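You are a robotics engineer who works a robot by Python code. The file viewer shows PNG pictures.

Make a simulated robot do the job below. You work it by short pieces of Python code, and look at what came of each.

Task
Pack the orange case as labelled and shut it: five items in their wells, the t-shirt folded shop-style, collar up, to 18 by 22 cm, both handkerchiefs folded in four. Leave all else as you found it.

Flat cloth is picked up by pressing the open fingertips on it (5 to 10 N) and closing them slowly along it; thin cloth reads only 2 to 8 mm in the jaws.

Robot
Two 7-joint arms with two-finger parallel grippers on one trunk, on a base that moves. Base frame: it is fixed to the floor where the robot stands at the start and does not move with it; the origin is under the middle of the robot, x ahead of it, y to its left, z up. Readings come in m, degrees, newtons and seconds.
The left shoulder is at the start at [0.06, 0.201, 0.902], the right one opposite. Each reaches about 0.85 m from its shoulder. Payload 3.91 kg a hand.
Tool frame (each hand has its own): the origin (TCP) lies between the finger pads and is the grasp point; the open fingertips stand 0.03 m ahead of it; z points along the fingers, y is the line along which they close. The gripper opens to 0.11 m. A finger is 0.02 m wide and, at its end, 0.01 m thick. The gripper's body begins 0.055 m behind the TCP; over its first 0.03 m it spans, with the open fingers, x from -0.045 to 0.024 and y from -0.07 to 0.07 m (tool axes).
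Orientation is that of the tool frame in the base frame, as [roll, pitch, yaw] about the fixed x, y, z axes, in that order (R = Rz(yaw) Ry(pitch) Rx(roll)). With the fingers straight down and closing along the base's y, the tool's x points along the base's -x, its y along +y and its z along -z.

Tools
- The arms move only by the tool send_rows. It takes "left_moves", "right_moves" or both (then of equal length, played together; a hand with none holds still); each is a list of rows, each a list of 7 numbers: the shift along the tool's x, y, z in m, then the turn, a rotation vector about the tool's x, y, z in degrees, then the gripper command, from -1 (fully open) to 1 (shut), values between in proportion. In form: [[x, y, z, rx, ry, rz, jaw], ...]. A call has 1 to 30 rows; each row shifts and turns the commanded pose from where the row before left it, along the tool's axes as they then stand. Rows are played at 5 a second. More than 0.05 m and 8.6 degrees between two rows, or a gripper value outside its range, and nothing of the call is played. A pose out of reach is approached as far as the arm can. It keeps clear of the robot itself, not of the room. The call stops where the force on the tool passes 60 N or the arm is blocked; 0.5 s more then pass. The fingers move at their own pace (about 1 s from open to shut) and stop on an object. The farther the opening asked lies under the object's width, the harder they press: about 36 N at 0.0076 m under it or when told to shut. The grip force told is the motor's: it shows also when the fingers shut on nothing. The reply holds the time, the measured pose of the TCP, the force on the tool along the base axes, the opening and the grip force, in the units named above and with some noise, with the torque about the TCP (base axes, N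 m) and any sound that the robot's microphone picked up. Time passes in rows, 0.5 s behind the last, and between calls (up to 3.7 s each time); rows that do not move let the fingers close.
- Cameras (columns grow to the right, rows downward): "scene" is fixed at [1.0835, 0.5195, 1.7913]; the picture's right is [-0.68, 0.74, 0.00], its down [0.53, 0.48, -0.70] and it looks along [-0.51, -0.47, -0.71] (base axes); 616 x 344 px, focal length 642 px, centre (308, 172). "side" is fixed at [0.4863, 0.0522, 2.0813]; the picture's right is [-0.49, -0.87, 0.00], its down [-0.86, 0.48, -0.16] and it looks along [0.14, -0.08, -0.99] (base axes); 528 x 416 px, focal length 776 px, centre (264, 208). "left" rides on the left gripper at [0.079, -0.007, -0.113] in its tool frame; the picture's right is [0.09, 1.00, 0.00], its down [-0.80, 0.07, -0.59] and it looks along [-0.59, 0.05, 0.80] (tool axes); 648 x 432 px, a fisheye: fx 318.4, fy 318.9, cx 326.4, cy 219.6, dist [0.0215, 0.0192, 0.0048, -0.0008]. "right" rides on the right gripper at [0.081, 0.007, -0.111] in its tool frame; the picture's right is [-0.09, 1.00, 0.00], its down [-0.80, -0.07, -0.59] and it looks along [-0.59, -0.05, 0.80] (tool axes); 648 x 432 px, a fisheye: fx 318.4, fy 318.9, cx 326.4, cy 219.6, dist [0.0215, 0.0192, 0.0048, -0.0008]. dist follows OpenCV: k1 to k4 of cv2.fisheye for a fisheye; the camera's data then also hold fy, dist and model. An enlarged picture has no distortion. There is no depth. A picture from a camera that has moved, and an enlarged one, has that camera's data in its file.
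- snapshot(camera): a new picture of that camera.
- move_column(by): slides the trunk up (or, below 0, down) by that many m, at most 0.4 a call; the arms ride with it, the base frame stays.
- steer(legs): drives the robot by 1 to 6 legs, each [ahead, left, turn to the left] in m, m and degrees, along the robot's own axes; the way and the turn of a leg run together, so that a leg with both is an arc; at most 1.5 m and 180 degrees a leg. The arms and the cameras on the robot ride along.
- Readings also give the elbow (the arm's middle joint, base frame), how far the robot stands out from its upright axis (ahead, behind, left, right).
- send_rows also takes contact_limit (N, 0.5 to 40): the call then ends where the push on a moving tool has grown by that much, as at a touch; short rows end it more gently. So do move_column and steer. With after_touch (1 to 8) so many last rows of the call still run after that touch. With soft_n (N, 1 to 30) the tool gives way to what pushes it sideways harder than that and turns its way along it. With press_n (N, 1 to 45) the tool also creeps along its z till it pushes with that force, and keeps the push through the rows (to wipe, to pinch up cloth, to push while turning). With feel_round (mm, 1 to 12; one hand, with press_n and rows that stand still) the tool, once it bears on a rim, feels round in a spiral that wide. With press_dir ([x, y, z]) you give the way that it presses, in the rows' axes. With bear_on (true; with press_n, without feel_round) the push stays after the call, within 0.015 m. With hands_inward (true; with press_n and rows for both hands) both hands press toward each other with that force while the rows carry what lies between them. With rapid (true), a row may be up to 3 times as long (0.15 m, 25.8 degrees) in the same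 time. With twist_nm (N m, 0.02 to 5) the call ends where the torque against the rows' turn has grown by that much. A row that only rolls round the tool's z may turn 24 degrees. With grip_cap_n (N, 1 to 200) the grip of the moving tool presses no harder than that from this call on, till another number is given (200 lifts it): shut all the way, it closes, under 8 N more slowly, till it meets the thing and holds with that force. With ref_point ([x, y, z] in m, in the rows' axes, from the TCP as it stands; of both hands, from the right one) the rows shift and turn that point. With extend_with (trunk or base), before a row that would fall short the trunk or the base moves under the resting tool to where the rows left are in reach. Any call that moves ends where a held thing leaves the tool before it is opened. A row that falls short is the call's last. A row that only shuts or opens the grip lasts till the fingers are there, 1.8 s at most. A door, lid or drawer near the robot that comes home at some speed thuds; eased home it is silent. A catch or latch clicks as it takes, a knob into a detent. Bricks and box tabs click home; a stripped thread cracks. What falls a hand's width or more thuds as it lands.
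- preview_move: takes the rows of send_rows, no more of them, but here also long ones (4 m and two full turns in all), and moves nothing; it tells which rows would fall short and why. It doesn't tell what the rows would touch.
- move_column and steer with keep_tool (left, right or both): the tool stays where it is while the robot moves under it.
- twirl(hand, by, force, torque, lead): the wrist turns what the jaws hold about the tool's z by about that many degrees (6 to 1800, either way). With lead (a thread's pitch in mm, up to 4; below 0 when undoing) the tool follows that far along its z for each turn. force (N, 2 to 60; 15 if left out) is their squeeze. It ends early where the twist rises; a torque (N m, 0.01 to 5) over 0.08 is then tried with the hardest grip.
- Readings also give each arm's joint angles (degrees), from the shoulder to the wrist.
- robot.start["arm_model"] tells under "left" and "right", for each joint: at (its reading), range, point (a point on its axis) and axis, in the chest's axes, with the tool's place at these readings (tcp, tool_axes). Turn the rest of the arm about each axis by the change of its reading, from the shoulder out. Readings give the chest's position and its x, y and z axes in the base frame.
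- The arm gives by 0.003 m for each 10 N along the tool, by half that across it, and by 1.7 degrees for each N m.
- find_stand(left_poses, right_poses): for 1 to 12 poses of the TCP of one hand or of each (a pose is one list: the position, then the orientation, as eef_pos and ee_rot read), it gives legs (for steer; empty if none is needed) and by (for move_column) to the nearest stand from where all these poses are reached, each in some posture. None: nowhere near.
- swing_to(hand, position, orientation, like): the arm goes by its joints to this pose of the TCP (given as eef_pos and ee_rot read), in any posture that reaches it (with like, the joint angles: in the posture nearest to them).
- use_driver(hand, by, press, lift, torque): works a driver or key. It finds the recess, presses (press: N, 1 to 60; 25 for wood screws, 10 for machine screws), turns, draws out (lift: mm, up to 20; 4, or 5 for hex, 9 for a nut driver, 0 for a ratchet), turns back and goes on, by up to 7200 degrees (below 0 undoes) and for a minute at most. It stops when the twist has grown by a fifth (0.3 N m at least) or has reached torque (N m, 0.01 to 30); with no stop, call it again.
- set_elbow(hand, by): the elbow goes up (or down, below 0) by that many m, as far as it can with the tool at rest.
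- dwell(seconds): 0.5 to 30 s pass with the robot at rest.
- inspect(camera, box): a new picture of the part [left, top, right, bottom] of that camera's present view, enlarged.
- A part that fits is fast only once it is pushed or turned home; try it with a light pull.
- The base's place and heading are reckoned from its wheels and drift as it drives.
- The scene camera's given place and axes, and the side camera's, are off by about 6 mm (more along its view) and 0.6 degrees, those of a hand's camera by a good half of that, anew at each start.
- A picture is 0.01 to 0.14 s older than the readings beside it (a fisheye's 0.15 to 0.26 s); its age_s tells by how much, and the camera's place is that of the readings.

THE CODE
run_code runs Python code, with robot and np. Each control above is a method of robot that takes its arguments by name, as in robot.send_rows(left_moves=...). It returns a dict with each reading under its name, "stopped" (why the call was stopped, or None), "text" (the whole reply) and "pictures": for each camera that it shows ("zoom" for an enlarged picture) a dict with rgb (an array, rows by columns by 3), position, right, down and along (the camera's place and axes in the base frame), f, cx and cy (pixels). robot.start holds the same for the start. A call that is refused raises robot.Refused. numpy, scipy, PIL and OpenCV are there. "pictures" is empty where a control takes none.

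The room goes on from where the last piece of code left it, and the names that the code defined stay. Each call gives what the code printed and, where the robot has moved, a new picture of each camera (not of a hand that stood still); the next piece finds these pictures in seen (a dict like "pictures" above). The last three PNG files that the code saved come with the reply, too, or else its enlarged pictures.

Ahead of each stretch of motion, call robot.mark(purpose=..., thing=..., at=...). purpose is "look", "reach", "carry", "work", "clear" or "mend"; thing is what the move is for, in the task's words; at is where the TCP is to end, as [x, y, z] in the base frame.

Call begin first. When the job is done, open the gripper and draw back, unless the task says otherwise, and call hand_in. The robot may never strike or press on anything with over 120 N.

Request:
begin()

```text
The code runs in /workdir/runs/start0.
t: 0.0
left_eef_pos: [0.4137, 0.1662, 1.1436]
left_ee_rot: [-180.0, -0.1, -180.0]
left_wrist_force: [0.0, 0.0, 0.0]
left_wrist_torque: [0.0, 0.0, 0.0]
left_grip_width: 0.1099
left_grip_force: 0.0
left_joint angles: [-27.8, 16.8, 0.1, 57.5, -19.4, 114.2, 21.3]
left_elbow: [0.146, 0.27, 1.222]
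right_eef_pos: [0.4556, -0.2191, 1.086]
right_ee_rot: [-179.8, -0.1, 180.0]
right_wrist_force: [0.0, 0.0, 0.0]
right_wrist_torque: [0.0, 0.0, 0.0]
right_grip_width: 0.1099
right_grip_force: 0.0
right_joint angles: [-15.1, 17.8, 2.2, 63.0, -20.6, 104.5, 13.0]
right_elbow: [0.16, -0.286, 1.214]
trunk travel left (down, up): [-0.346, 0.244]
robot x, y, heading: [-0.0005, 0.0033, -0.2]
stands out: [0.5, 0.29, 0.34, 0.36]
chest position: [0.0015, -0.0001, 0.902]
chest axes: [[1.0, 0.0, -0.0016], [0.0, 1.0, 0.0001], [0.0016, -0.0001, 1.0]]
at 0 s; pictures: scene, right, left, side
```

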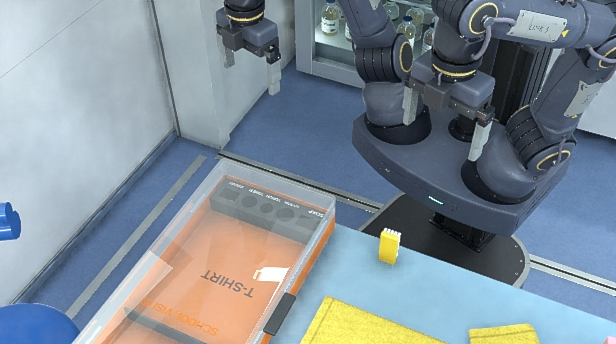

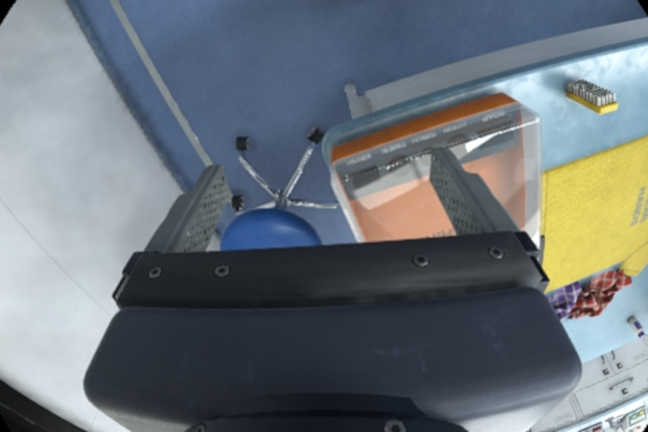

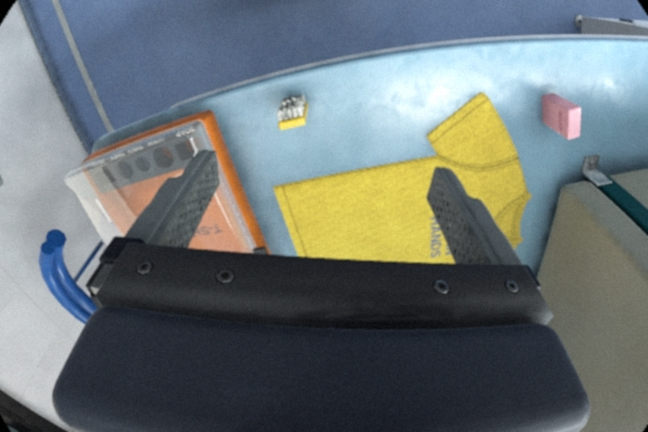

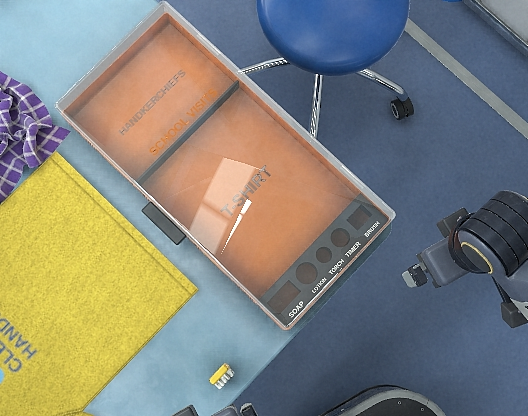

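```python
import numpy as np, cv2, json, os
from PIL import Image
print(robot.start.keys())
for k,v in robot.start.items():
    if k!='pictures' and k!='text': print(k, v)
for c,p in robot.start['pictures'].items():
    print(c,{k:(v if k!='rgb' else v.shape) for k,v in p.items()})
print(os.getcwd(), os.listdir('.'))
print([m for m in dir(robot) if not m.startswith('_')])
```

```text
dict_keys(['stopped', 'text', 't', 'left_eef_pos', 'left_ee_rot', 'left_wrist_force', 'left_wrist_torque', 'left_grip_width', 'left_grip_force', 'left_joint angles', 'left_elbow', 'right_eef_pos', 'right_ee_rot', 'right_wrist_force', 'right_wrist_torque', 'right_grip_width', 'right_grip_force', 'right_joint angles', 'right_elbow', 'trunk travel left (down, up)', 'robot x, y, heading', 'stands out', 'chest position', 'chest axes', 'pictures', 'arm_model'])
stopped None
t 0.0
left_eef_pos [0.4137, 0.1662, 1.1436]
left_ee_rot [-180.0, -0.1, -180.0]
left_wrist_force [0.0, 0.0, 0.0]
left_wrist_torque [0.0, 0.0, 0.0]
left_grip_width 0.1099
left_grip_force 0.0
left_joint angles [-27.8, 16.8, 0.1, 57.5, -19.4, 114.2, 21.3]
left_elbow [0.146, 0.27, 1.222]
right_eef_pos [0.4556, -0.2191, 1.086]
right_ee_rot [-179.8, -0.1, 180.0]
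right_wrist_force [0.0, 0.0, 0.0]
right_wrist_torque [0.0, 0.0, 0.0]
right_grip_width 0.1099
right_grip_force 0.0
right_joint angles [-15.1, 17.8, 2.2, 63.0, -20.6, 104.5, 13.0]
right_elbow [0.16, -0.286, 1.214]
trunk travel left (down, up) [-0.346, 0.244]
robot x, y, heading [-0.0005, 0.0033, -0.2]
stands out [0.5, 0.29, 0.34, 0.36]
chest position [0.0015, -0.0001, 0.902]
chest axes [[1.0, 0.0, -0.0016], [0.0, 1.0, 0.0001], [0.0016, -0.0001, 1.0]]
arm_model {'left': {'at': [-27.82, 16.81, 0.14, 57.47, -19.45, 114.16, 21.27], 'range': [[-129.0, 129.0], [-84.0, 118.0], [-147.0, 147.0], [2.0, 152.0], [-164.0, 164.0], [-115.0, 115.0], [-172.0, 172.0]], 'point': [[0.0588, 0.1463, -0.1509], [0.0585, 0.2015, 0.0003], [0.0843, 0.222, 0.0962], [0.1444, 0.2697, 0.32], [0.2293, 0.2366, 0.361], [0.4095, 0.1665, 0.4481], [0.4097, 0.1665, 0.3781]], 'axis': [[-0.0015, 0.343, 0.9393], [0.4672, 0.8308, -0.3026], [-0.2542, -0.2016, -0.9459], [0.4693, 0.8295, -0.3029], [-0.8497, 0.3307, -0.4106], [0.3624, 0.932, 0.0008], [-0.0017, -0.0002, 1.0]], 'slides': [False, False, False, False, False, False, False], 'tcp': [0.4099, 0.1665, 0.2431], 'tool_axes': [[-1.0, -0.0003, -0.0017], [-0.0003, 1.0, 0.0002], [0.0017, 0.0002, -1.0]]}, 'right': {'at': [-15.15, 17.77, 2.2, 63.0, -20.62, 104.54, 12.96], 'range': [[-129.0, 129.0], [-84.0, 118.0], [-147.0, 147.0], [2.0, 152.0], [-164.0, 164.0], [-115.0, 115.0], [-172.0, 172.0]], 'point': [[0.0588, -0.1461, -0.1508], [0.0585, -0.2013, 0.0003], [0.0882, -0.2268, 0.0939], [0.1576, -0.2863, 0.3121], [0.2517, -0.2645, 0.3373], [0.4517, -0.2182, 0.3908], [0.4519, -0.2184, 0.3208]], 'axis': [[0.0015, 0.3428, -0.9394], [-0.2618, 0.9068, 0.3305], [0.2931, -0.2515, 0.9224], [-0.297, 0.8931, 0.3379], [0.9428, 0.2182, 0.252], [-0.2246, 0.9744, -0.0032], [0.0016,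 -0.0029, -1.0]], 'slides': [False, False, False, False, False, False, False], 'tcp': [0.4521, -0.2188, 0.1858], 'tool_axes': [[-1.0, -0.0005, -0.0016], [-0.0005, 1.0, -0.0029], [0.0016, -0.0029, -1.0]]}}
scene {'position': array([1.0835, 0.5195, 1.7913]), 'right': array([-0.6775,  0.7355,  0.    ]), 'down': array([ 0.5258,  0.4843, -0.6993]), 'along': array([-0.5143, -0.4737, -0.7149]), 'f': 641.9, 'cx': 308.0, 'cy': 172.0, 'age_s': 0.133, 'rgb': (344, 616, 3)}
right {'position': array([ 0.3746, -0.2119,  1.1967]), 'right': array([ 0.0878,  0.9962, -0.0028]), 'down': array([ 0.8017, -0.069 ,  0.5938]), 'along': array([ 0.5913, -0.0544, -0.8047]), 'f': 318.4, 'cx': 326.4, 'cy': 219.6, 'fy': 318.9, 'dist': array([ 0.0215,  0.0192,  0.0048, -0.0008]), 'model': 'fisheye', 'age_s': 0.219, 'rgb': (432, 648, 3)}
left {'position': array([0.335 , 0.1586, 1.2558]), 'right': array([-8.810e-02,  9.961e-01,  6.000e-04]), 'down': array([0.8017, 0.0706, 0.5936]), 'along': array([ 0.5912,  0.0527, -0.8048]), 'f': 318.4, 'cx': 326.4, 'cy': 219.6, 'fy': 318.9, 'dist': array([ 0.0215,  0.0192,  0.0048, -0.0008]), 'model': 'fisheye', 'age_s': 0.172, 'rgb': (432, 648, 3)}
side {'position': array([0.4863, 0.0522, 2.0813]), 'right': array([-0.4883, -0.8727,  0.    ]), 'down': array([-0.8609,  0.4817, -0.1636]), 'along': array([ 0.1427, -0.0799, -0.9865]), 'f': 776.3, 'cx': 264.0, 'cy': 208.0, 'age_s': 0.108, 'rgb': (416, 528, 3)}
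/workdir/runs/start0 ['now.json', '.link', '.new', '.mark', '.shown', 'printed.txt', 'pics']
['Refused', 'start']
at 0 s; pictures: none, as the robot has not moved
```

```python
from scipy.spatial.transform import Rotation as Rot
def save(p,name,scale=1):
    im=Image.fromarray(p['rgb'] if isinstance(p,dict) else p)
    if scale!=1: im=im.resize((int(im.width*scale),int(im.height*scale)),Image.LANCZOS)
    im.save(name)
r=robot.inspect(camera='side',box=[40,0,420,340]); z1=r['pictures']['zoom']; print({k:(v if k!='rgb' else v.shape) for k,v in z1.items()}); save(z1,'a.png')
r=robot.inspect(camera='scene',box=[60,140,400,344]); z2=r['pictures']['zoom']; print({k:(v if k!='rgb' else v.shape) for k,v in z2.items()}); save(z2,'b.png')
r=robot.inspect(camera='right',box=[440,40,648,400]); z3=r['pictures']['zoom']; print({k:(v if k!='rgb' else v.shape) for k,v in z3.items()}); save(z3,'c.png')
```

```text
{'position': array([0.4863, 0.0522, 2.0813]), 'right': array([-0.4883, -0.8727,  0.    ]), 'down': array([-0.8609,  0.4817, -0.1636]), 'along': array([ 0.1427, -0.0799, -0.9865]), 'f': 949.8, 'cx': 305.6, 'cy': 254.5, 'age_s': 0.108, 'rgb': (416, 528, 3)}
{'position': array([1.0835, 0.5195, 1.7913]), 'right': array([-0.6775,  0.7355,  0.    ]), 'down': array([ 0.5258,  0.4843, -0.6993]), 'along': array([-0.5143, -0.4737, -0.7149]), 'f': 1082.4, 'cx': 439.5, 'cy': 54.0, 'age_s': 0.133, 'rgb': (344, 616, 3)}
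{'position': array([ 0.3746, -0.2119,  1.1967]), 'right': array([ 0.0878,  0.9962, -0.0028]), 'down': array([ 0.8017, -0.069 ,  0.5938]), 'along': array([ 0.5913, -0.0544, -0.8047]), 'f': 344.7, 'cx': -30.2, 'cy': 322.9, 'age_s': 0.219, 'rgb': (648, 648, 3)}
at 0 s; pictures: a.png, b.png, c.png
```

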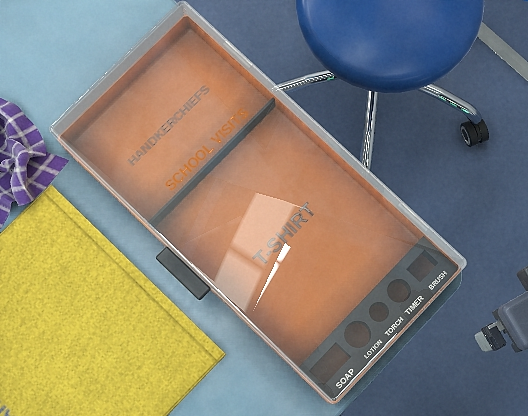

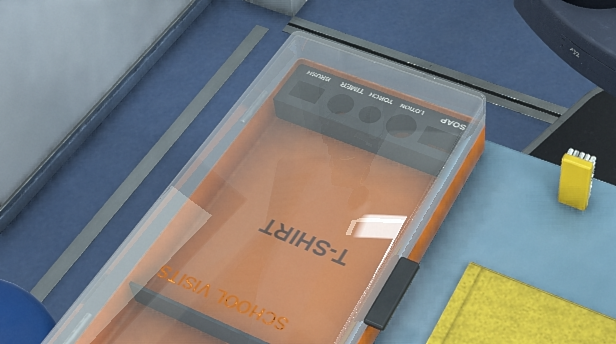

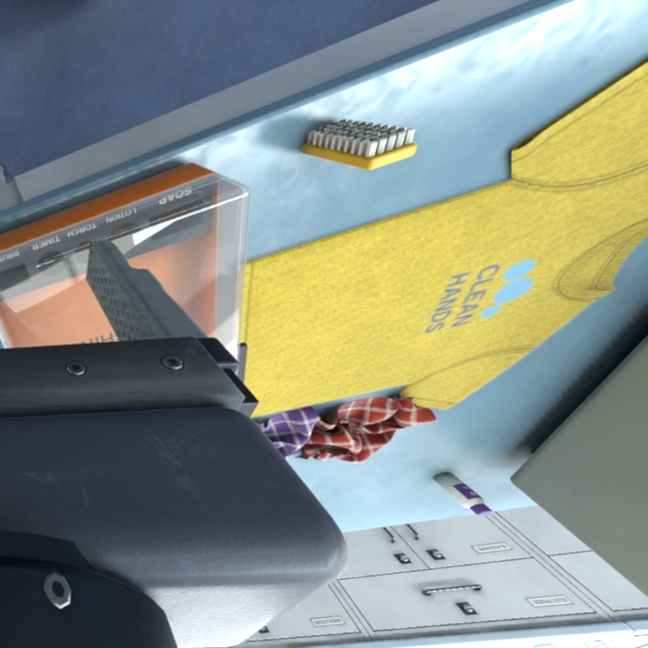

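```python
r=robot.inspect(camera='left',box=[400,20,648,300]); z1=r['pictures']['zoom']; save(z1,'a.png',1.4)
r=robot.inspect(camera='left',box=[40,60,360,300]); z2=r['pictures']['zoom']; save(z2,'b.png',1.4)
r=robot.inspect(camera='right',box=[540,240,648,400]); z3=r['pictures']['zoom']; save(z3,'c.png',1.4)
```

```text
at 0 s; pictures: a.png, b.png, c.png
```

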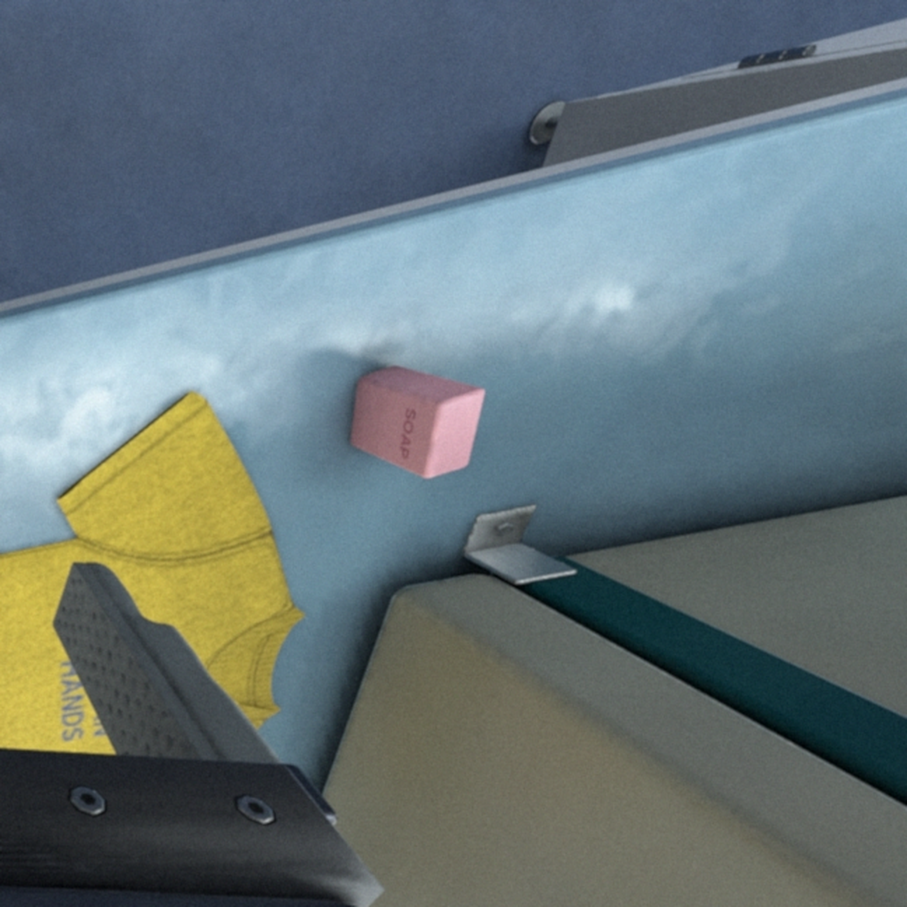

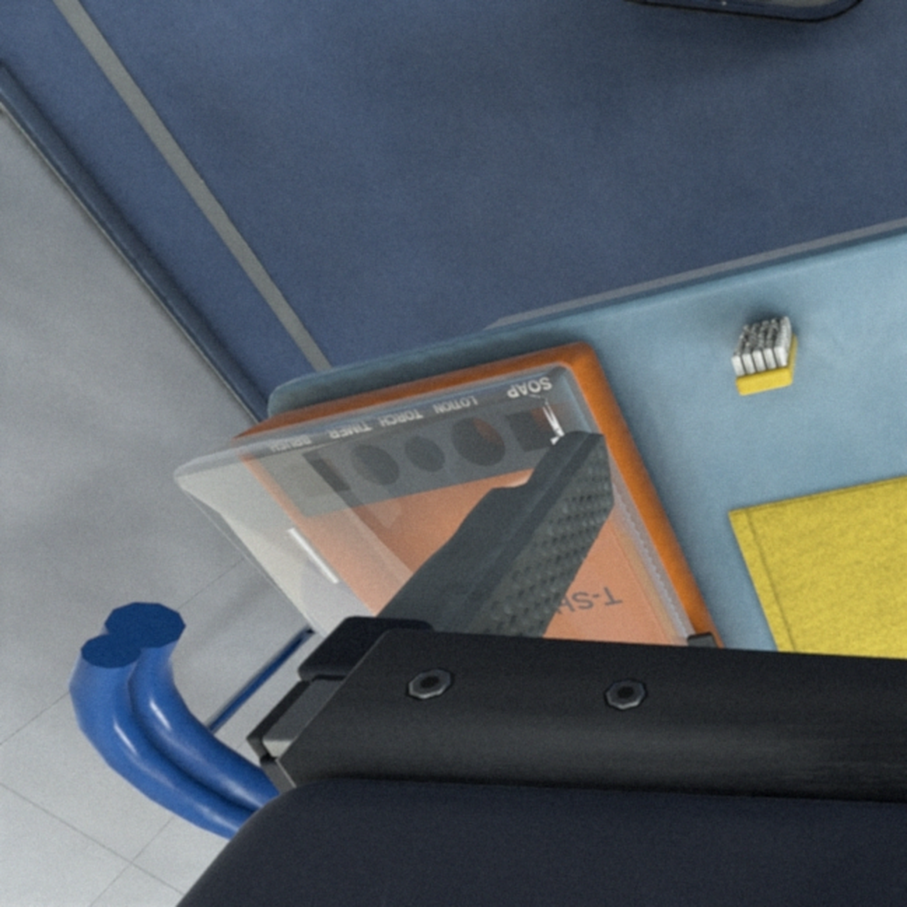

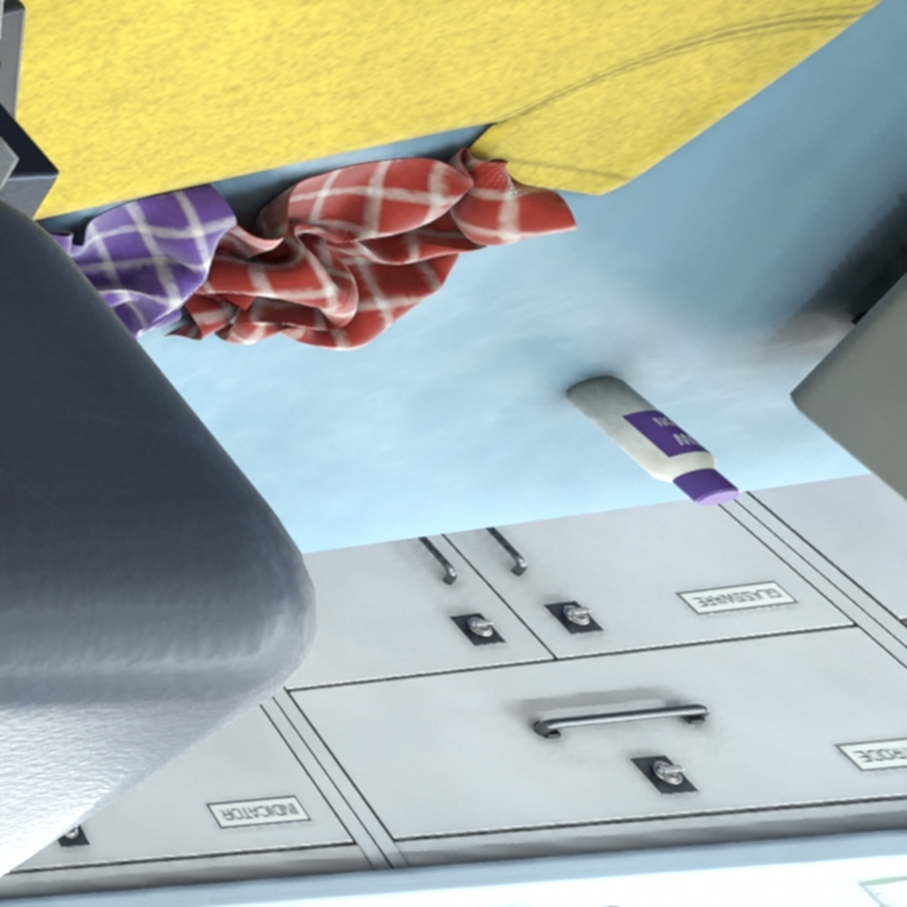

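```python
def ray(p,u,v):
    if p.get('model')=='fisheye':
        x=(u-p['cx'])/p['f']; y=(v-p['cy'])/p['fy']
        td=np.hypot(x,y); k=p['dist']; th=td
        for _ in range(20):
            f=th*(1+k[0]*th**2+k[1]*th**4+k[2]*th**6+k[3]*th**8)-td
            df=1+3*k[0]*th**2+5*k[1]*th**4+7*k[2]*th**6+9*k[3]*th**8
            th-=f/df
        s=np.sin(th)/td if td>1e-9 else 1
        d=np.array([x*s,y*s,np.cos(th)])
    else:
        d=np.array([(u-p['cx'])/p['f'],(v-p['cy'])/p.get('fy',p['f']),1.])
    w=d[0]*np.array(p['right'])+d[1]*np.array(p['down'])+d[2]*np.array(p['along'])
    return np.array(p['position'],float),w/np.linalg.norm(w)
def proj(p,P):
    P=np.asarray(P,float); d=P-np.array(p['position'])
    x=d@np.array(p['right']); y=d@np.array(p['down']); z=d@np.array(p['along'])
    if p.get('model')=='fisheye':
        r=np.hypot(x,y); th=np.arctan2(r,z); k=p['dist']
        td=th*(1+k[0]*th**2+k[1]*th**4+k[2]*th**6+k[3]*th**8)
        s=td/np.maximum(r,1e-9)
        return np.stack([p['cx']+p['f']*x*s,p['cy']+p['fy']*y*s],-1)
    zz=np.where(z>1e-3,z,np.nan)
    return np.stack([p['cx']+p['f']*x/zz,p['cy']+p.get('fy',p['f'])*y/zz],-1)
def onz(p,u,v,z):
    o,d=ray(p,u,v); return o+d*(z-o[2])/d[2]
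def tri(*obs):
    A=np.zeros((3,3)); b=np.zeros(3); rs=[]
    for p,u,v in obs:
        o,d=ray(p,u,v); M=np.eye(3)-np.outer(d,d); A+=M; b+=M@o; rs.append((o,M))
    X=np.linalg.solve(A,b)
    return X,[round(float(np.linalg.norm(M@(X-o)))*1000,1) for o,M in rs]
np.set_printoptions(precision=4,suppress=True)
S=robot.start['pictures']
print('hem',tri((S['scene'],326,297),(S['side'],198,292),(S['left'],274,186)))
print('sleeve',tri((S['scene'],469,330),(S['left'],427,137)))
print('sleeve2',tri((S['scene'],531,324),(S['left'],481,92)))
def ortho(p,x0,x1,y0,y1,z,res=0.002,grid=0.05,name=None):
    # top view: up = +x, left = +y
    xs=np.arange(x1,x0,-res); ys=np.arange(y1,y0,-res)
    X,Y=np.meshgrid(xs,ys,indexing='ij')
    P=np.stack([X,Y,np.full_like(X,z)],-1)
    uv=np.nan_to_num(proj(p,P),nan=-10).astype(np.float32)
    im=cv2.remap(np.ascontiguousarray(p['rgb']),uv[...,0],uv[...,1],cv2.INTER_CUBIC)
    if grid:
        im=drawgrid(im,x0,x1,y0,y1,res,grid)
    if name: Image.fromarray(im).save(name)
    return im
def drawgrid(im,x0,x1,y0,y1,res,grid):
    im=im.copy(); ov=im.copy()
    for x in np.arange(np.ceil(x0/grid)*grid,x1,grid):
        r=int(round((x1-x)/res)); cv2.line(ov,(0,r),(im.shape[1],r),(0,0,0),1)
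    for y in np.arange(np.ceil(y0/grid)*grid,y1,grid):
        c=int(round((y1-y)/res)); cv2.line(ov,(c,0),(c,im.shape[0]),(0,0,0),1)
    im=cv2.addWeighted(im,0.75,ov,0.25,0)
    for x in np.arange(np.ceil(x0/grid)*grid,x1,grid):
        r=int(round((x1-x)/res)); cv2.putText(im,'%.2f'%x,(2,r-2),0,0.38,(255,0,0),1,cv2.LINE_AA)
    for y in np.arange(np.ceil(y0/grid)*grid,y1,grid):
        c=int(round((y1-y)/res)); cv2.putText(im,'%.2f'%y,(c+1,11),0,0.38,(255,0,0),1,cv2.LINE_AA)
    return im
```

```text
hem (array([0.5959, 0.1067, 0.8236]), [5.3, 5.7, 8.4])
sleeve (array([0.4841, 0.3281, 0.8257]), [7.7, 7.7])
sleeve2 (array([0.4018, 0.3986, 0.8207]), [9.4, 9.4])
at 0 s; pictures: none, as the robot has not moved
```

```python
ZT=0.823
a=ortho(S['side'],0.25,1.4,-0.5,0.9,ZT,0.0016,0.1,'a.png')
b=ortho(S['right'],0.25,1.4,-0.5,0.9,ZT,0.0016,0.1,'b.png')
c=ortho(S['left'],0.25,1.4,-0.5,0.9,ZT,0.0016,0.1,'c.png')
```

```text
at 0 s; pictures: a.png, b.png, c.png
```

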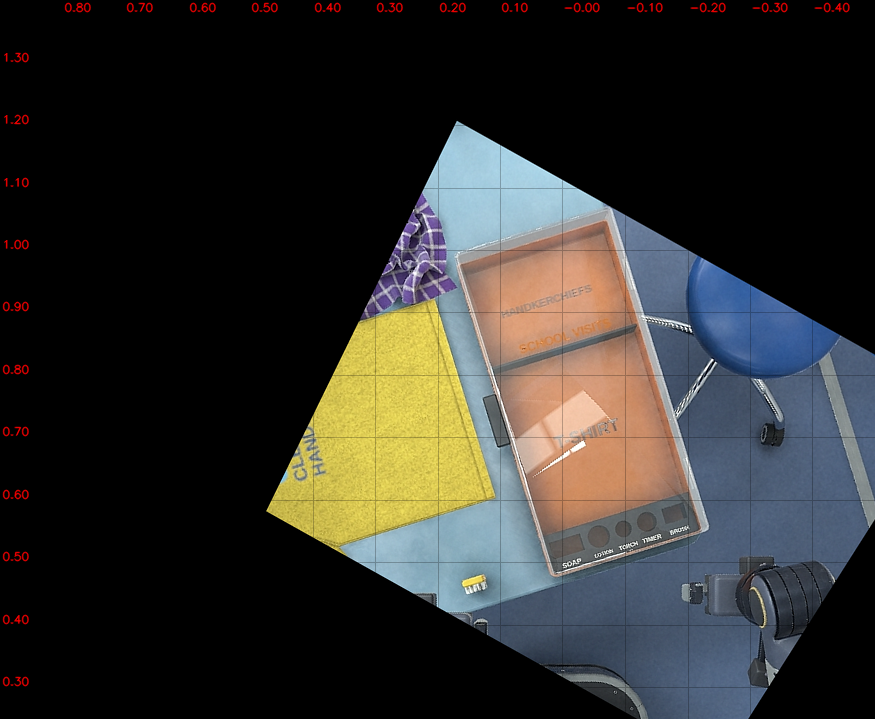

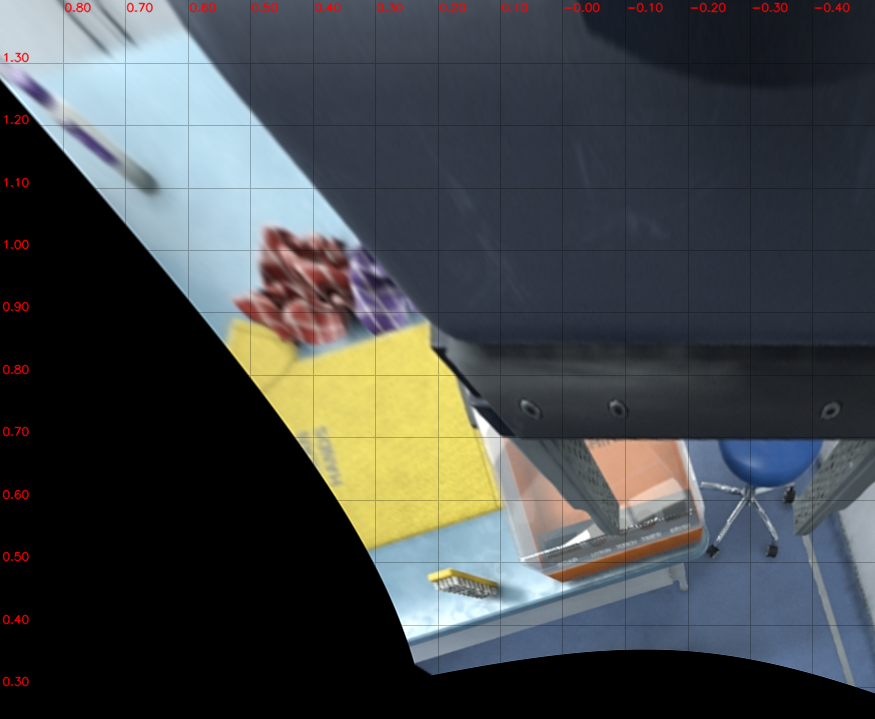

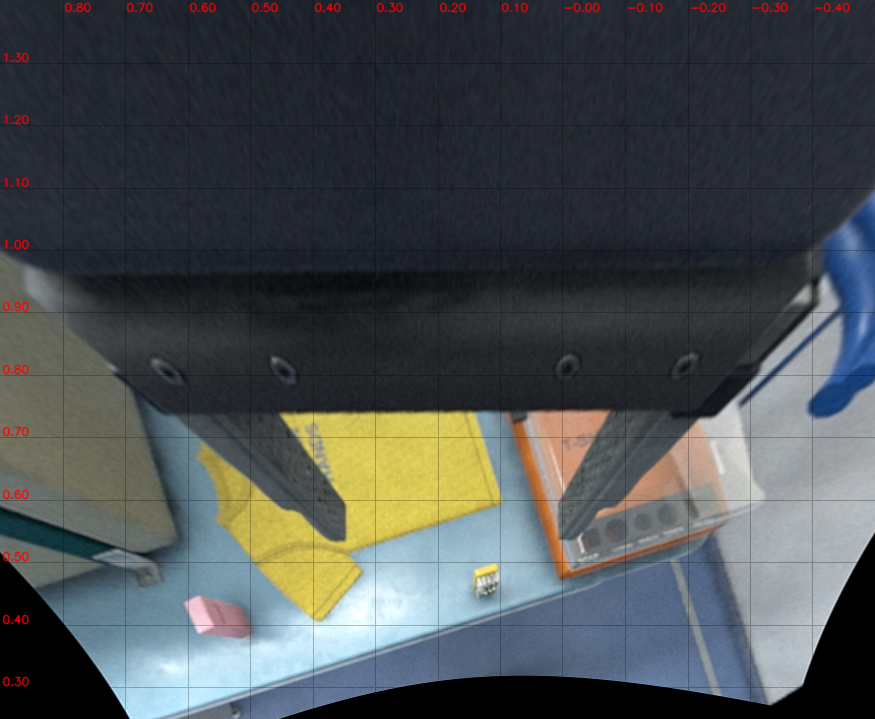

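```python
def zoom(cam,box,name,scale=1.6):
    r=robot.inspect(camera=cam,box=[int(b) for b in box]); z=r['pictures']['zoom']; save(z,name,scale)
    q=dict(z); 
    im=Image.fromarray(z['rgb']); im=im.resize((int(im.width*scale),int(im.height*scale)),Image.LANCZOS)
    sx=im.width/z['rgb'].shape[1]; sy=im.height/z['rgb'].shape[0]
    q['rgb']=np.array(im); q['f']=z['f']*sx; q['fy']=z['f']*sy; q['cx']=z['cx']*sx; q['cy']=z['cy']*sy
    return q
zA=zoom('side',[240,190,410,335],'a.png',1.8)
zB=zoom('scene',[190,150,350,260],'b.png',1.6)
zC=zoom('scene',[220,240,350,344],'c.png',1.6)
```

```text
at 0 s; pictures: a.png, b.png, c.png
```

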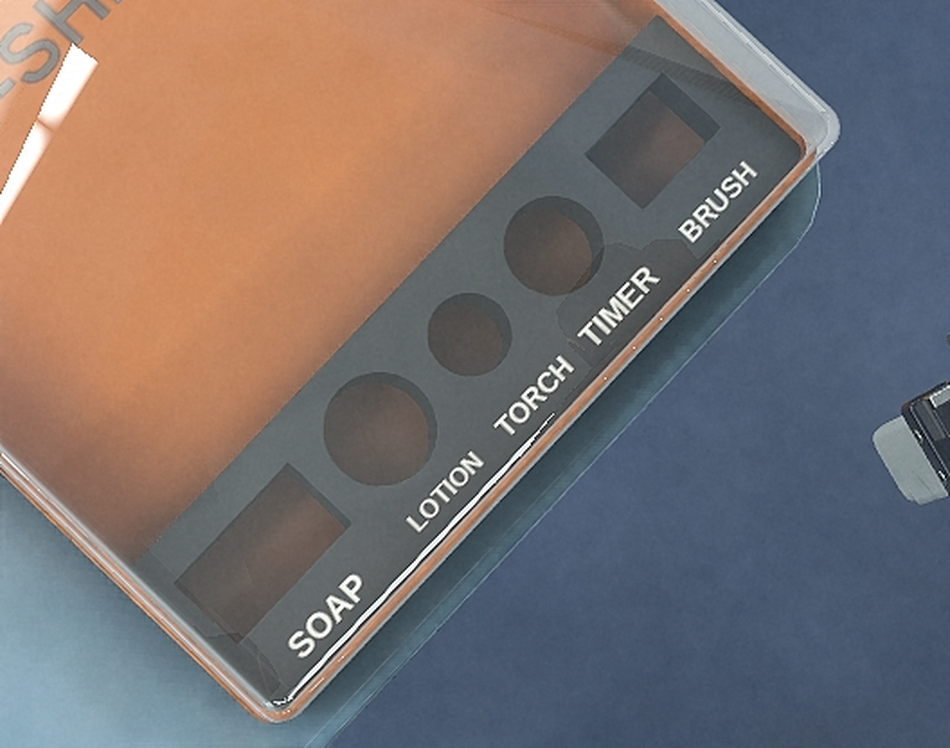

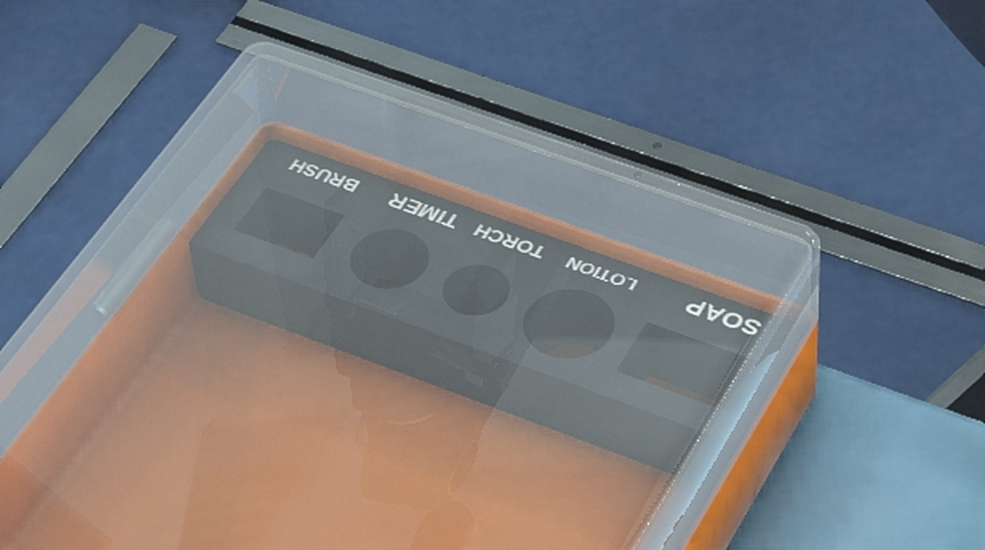

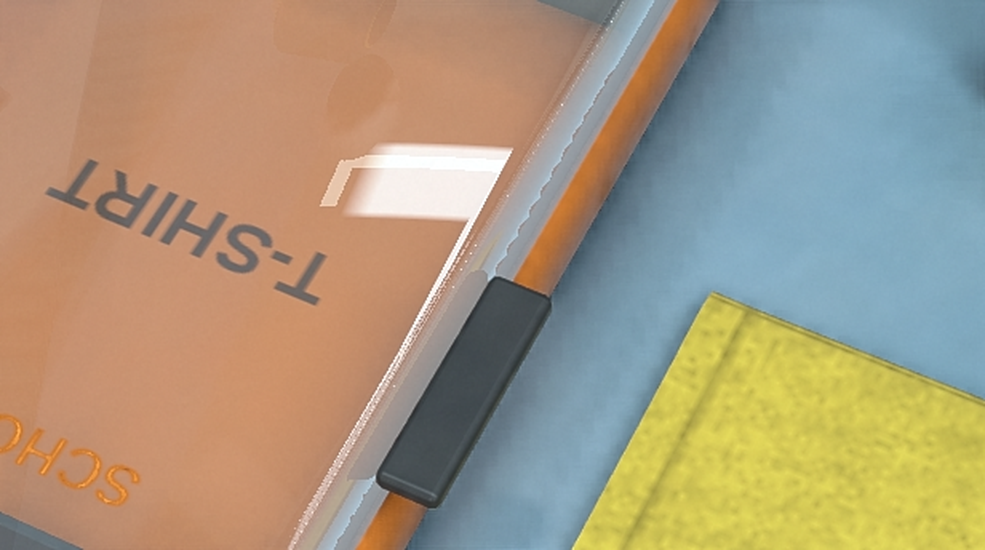

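```python
zD=zoom('side',[115,175,215,265],'a.png',1.6)
zE=zoom('side',[40,0,260,150],'b.png',1.8)
zF=zoom('scene',[340,200,450,290],'c.png',1.6)
print('soap well', tri((zA,175,583),(zB,648,323)) )
for n,a,b in [('soapTR',(290,463),(617,372)),('soapBR',(351,524),(648,323)),('lotion',(380,429),(568,324)),('torch',(469,334),(476,290)),('timer',(553,246),(389,258)),('brushTL',(585,154),(314,256)),('brushTR',(665,73),(235,228)),('brushBR',(719,127),(266,188)),('brushBL',(639,208),(345,215)),('lid near right',(836,135),(252,45)),('lid near left',(281,703),(815,235)),('rim near right',(812,152),(268,123))]:
    print(n,tri((zA,*a),(zB,*b)))
```

```text
soap well (array([0.5354, 0.0149, 0.9201]), [12.5, 12.5])
soapTR (array([ 0.5403, -0.0208,  0.8698]), [5.1, 5.1])
soapBR (array([ 0.5155, -0.0279,  0.8708]), [4.9, 4.9])
lotion (array([ 0.5361, -0.0498,  0.8706]), [4.8, 4.8])
torch (array([ 0.5477, -0.0875,  0.8708]), [5.0, 5.0])
timer (array([ 0.5587, -0.1234,  0.8708]), [4.7, 4.7])
brushTL (array([ 0.578 , -0.1457,  0.8711]), [5.3, 5.3])
brushTR (array([ 0.5878, -0.1801,  0.8695]), [5.2, 5.2])
brushBR (array([ 0.5655, -0.1862,  0.8701]), [4.8, 4.8])
brushBL (array([ 0.5557, -0.1517,  0.8721]), [5.1, 5.1])
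lid near right (array([ 0.5449, -0.2068,  0.9197]), [2.5, 2.5])
lid near left (array([0.4788, 0.0196, 0.9261]), [6.2, 6.2])
rim near right (array([ 0.545 , -0.2059,  0.8773]), [4.3, 4.3])
at 0 s; pictures: a.png, b.png, c.png
```

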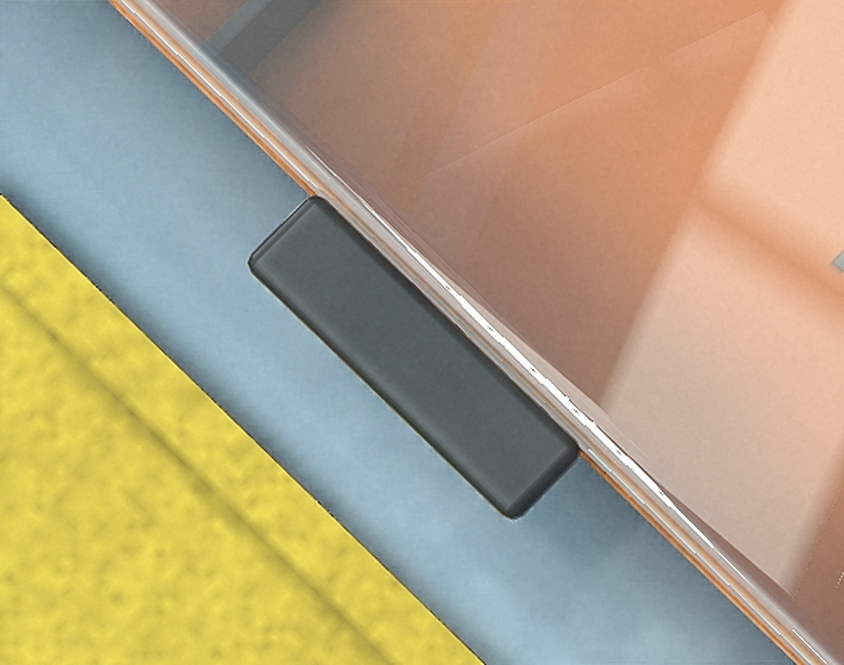

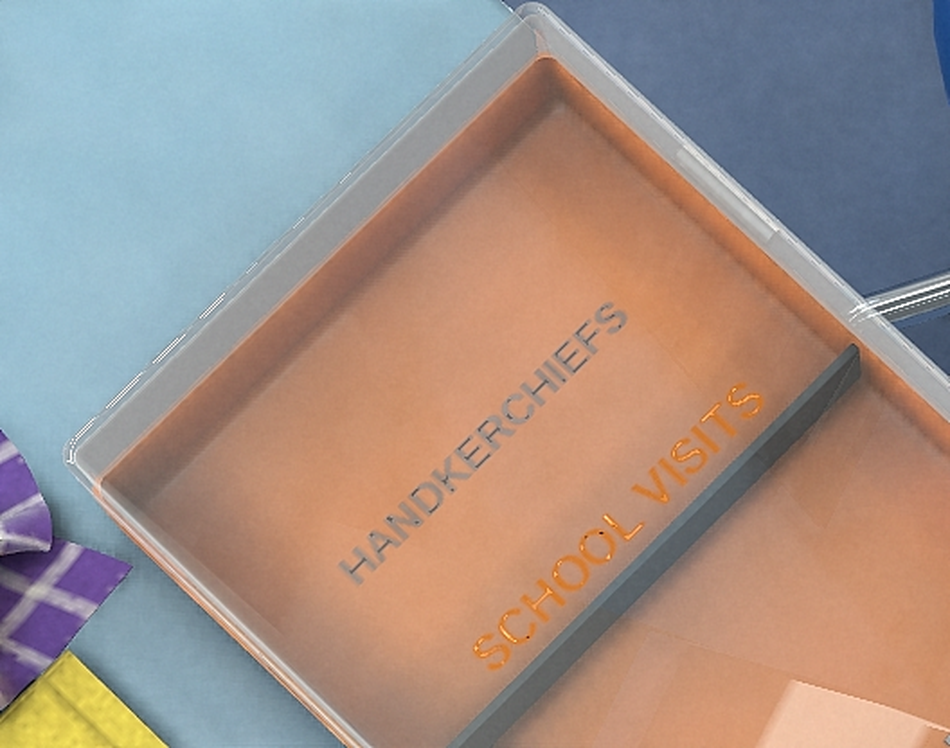

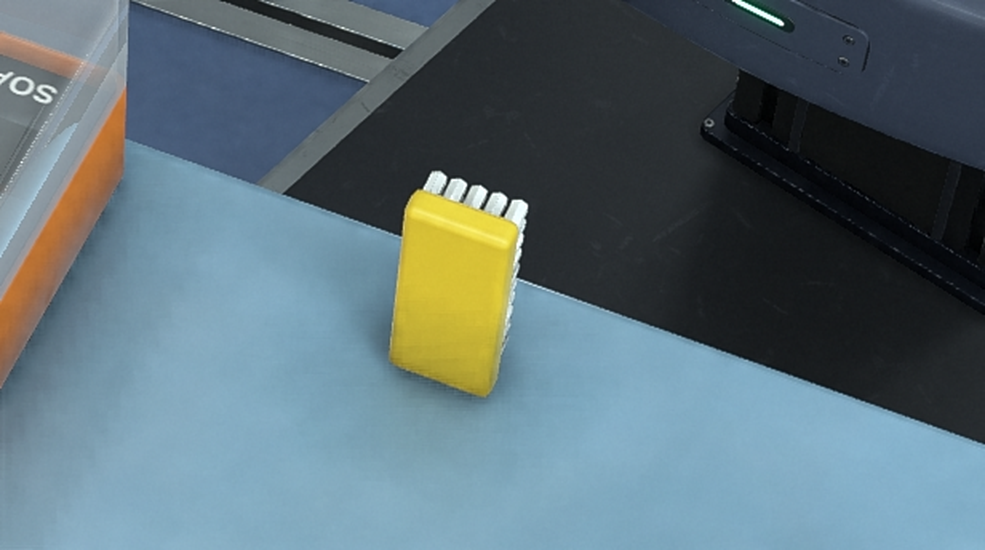

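```python
for n,a,b in [('tab near in',(578,452),(497,278)),('tab near out',(513,514),(549,296)),('tab far out',(255,260),(436,502)),('tab far in',(317,198),(378,477))]:
    print(n,tri((zD,*a),(zC,*b)))
zG=zoom('scene',[330,60,616,300],'a.png',1.6)
zH=zoom('left',[520,0,648,80],'b.png',1.2)
zI=zoom('right',[200,0,648,240],'c.png',1.4)
```

```text
tab near in (array([0.6739, 0.086 , 0.901 ]), [5.0, 5.0])
tab near out (array([0.6688, 0.1037, 0.9034]), [4.9, 4.9])
tab far out (array([0.742 , 0.1261, 0.9002]), [5.6, 5.6])
tab far in (array([0.7476, 0.1082, 0.9005]), [5.1, 5.1])
at 0 s; pictures: a.png, b.png, c.png
```

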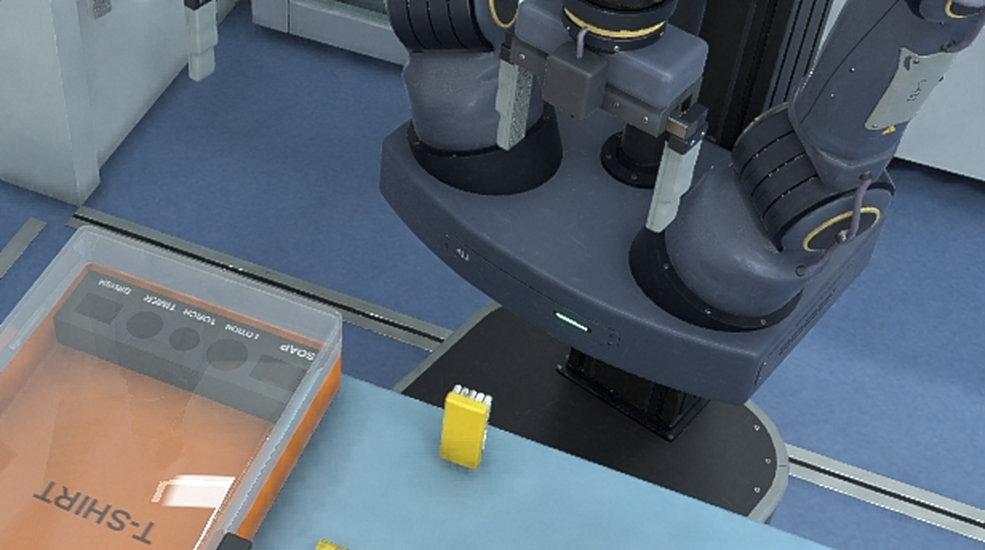

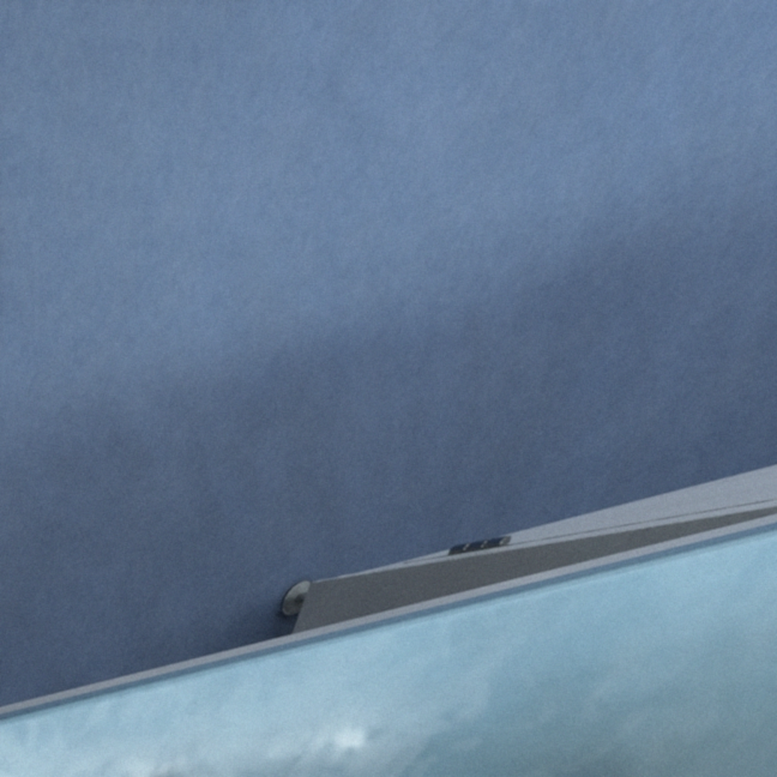

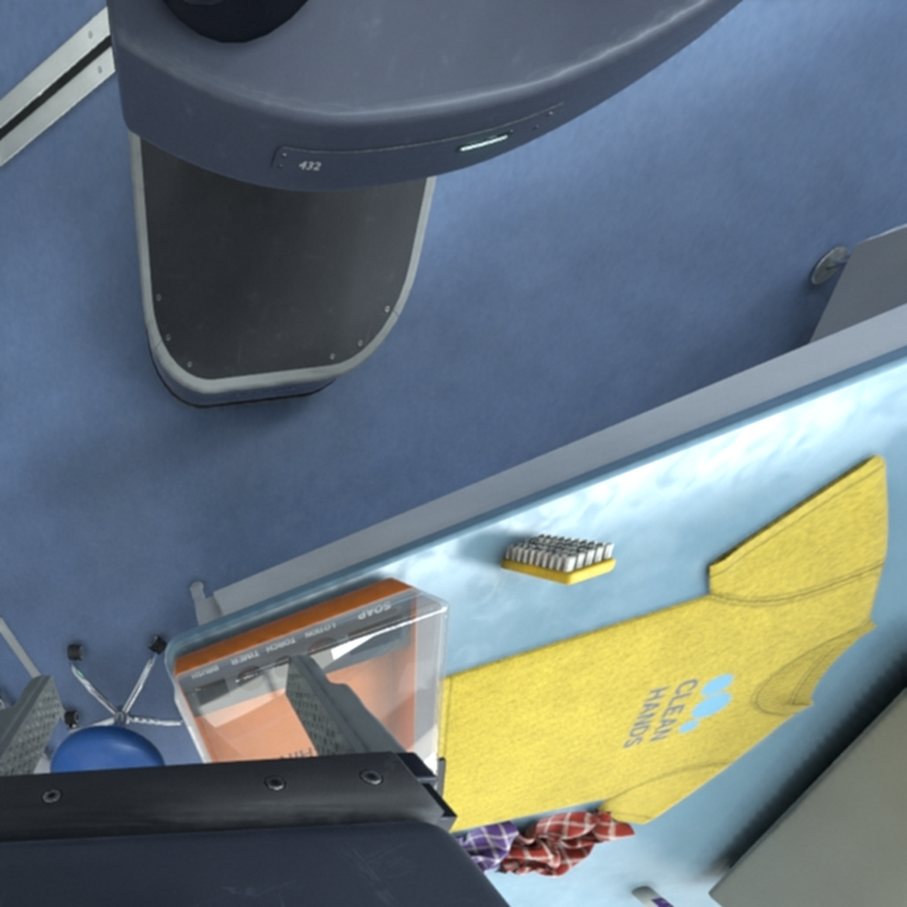

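```python
zG=zoom('right',[600,120,648,300],'a.png',1.4)
zH=zoom('left',[500,100,648,432],'b.png',1.4)
zI=zoom('right',[500,200,648,432],'c.png',1.4)
```

```text
at 0 s; pictures: a.png, b.png, c.png
```

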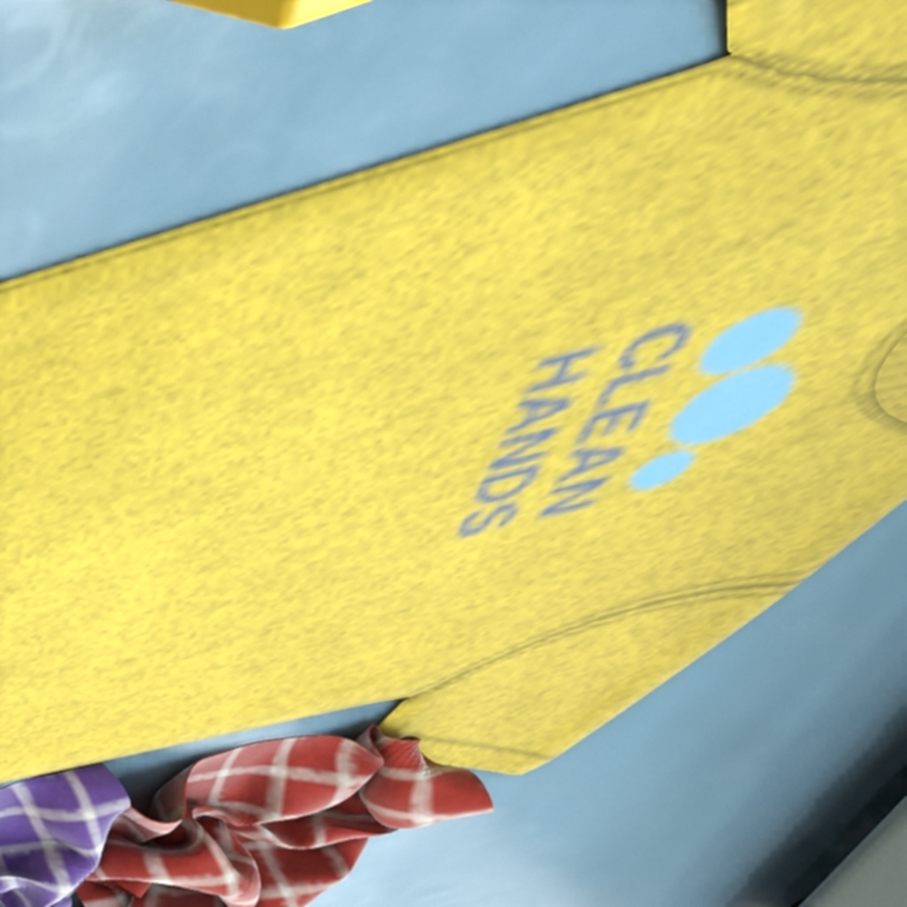

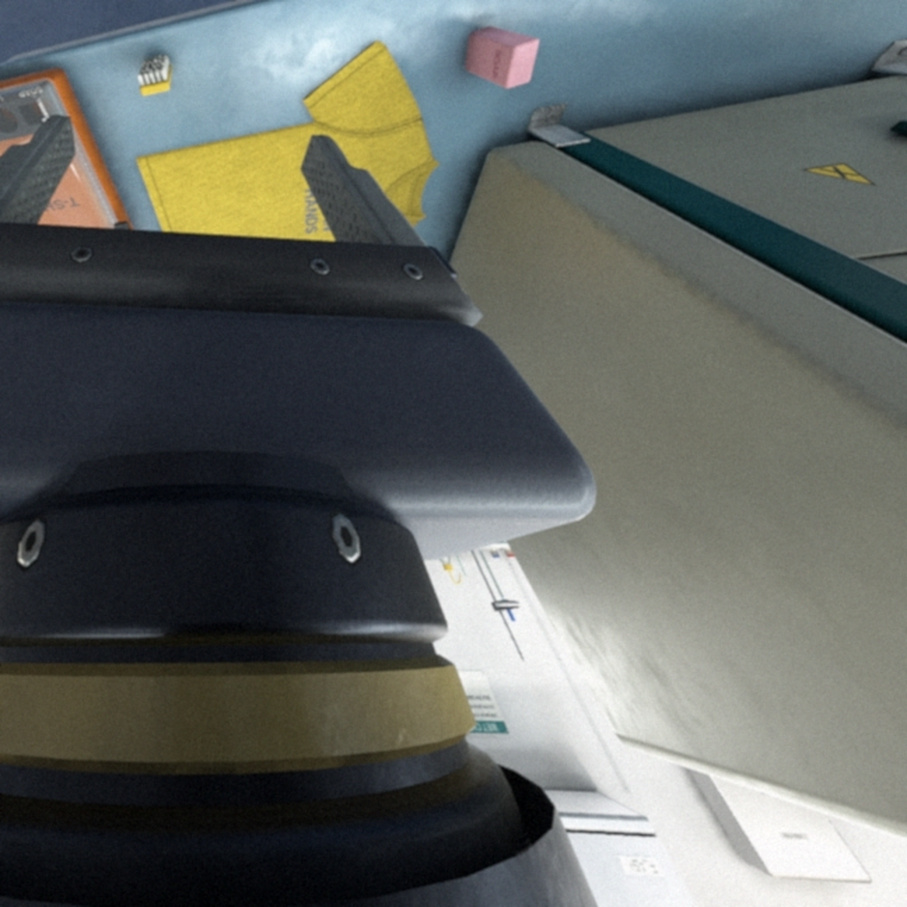

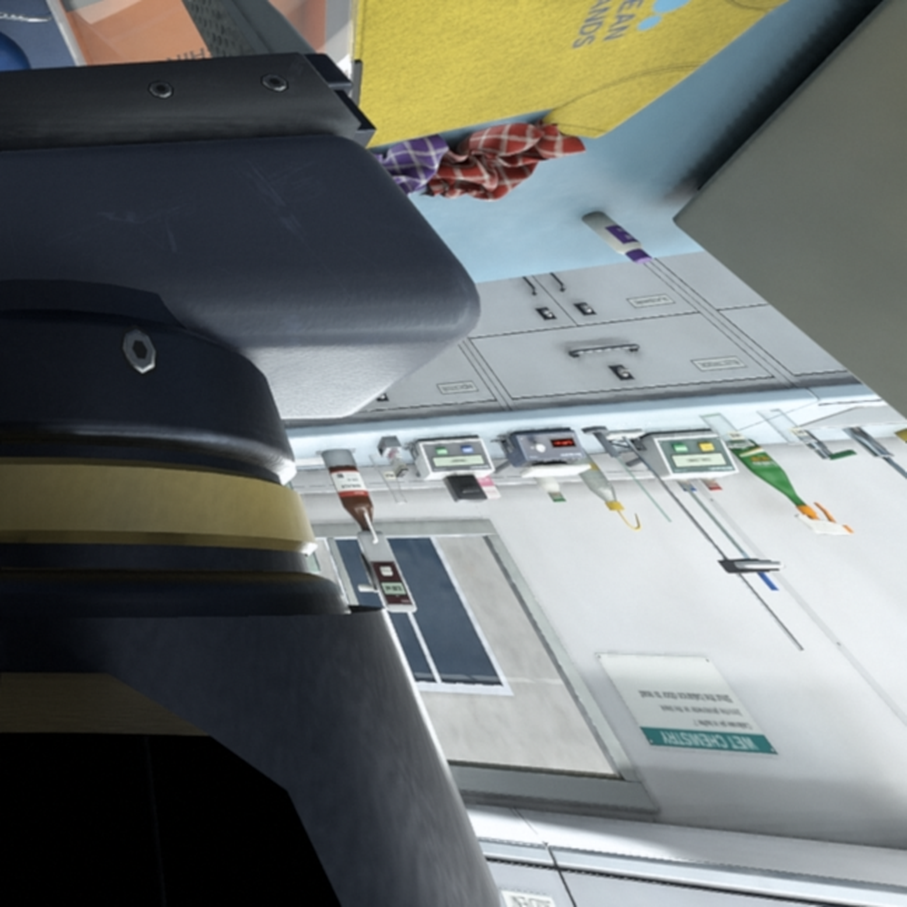

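```python
zG=zoom('left',[520,0,648,260],'a.png',1.4)
zH=zoom('right',[0,150,150,432],'b.png',1.4)
zI=zoom('left',[0,150,140,432],'c.png',1.4)
```

```text
at 0 s; pictures: a.png, b.png, c.png
```

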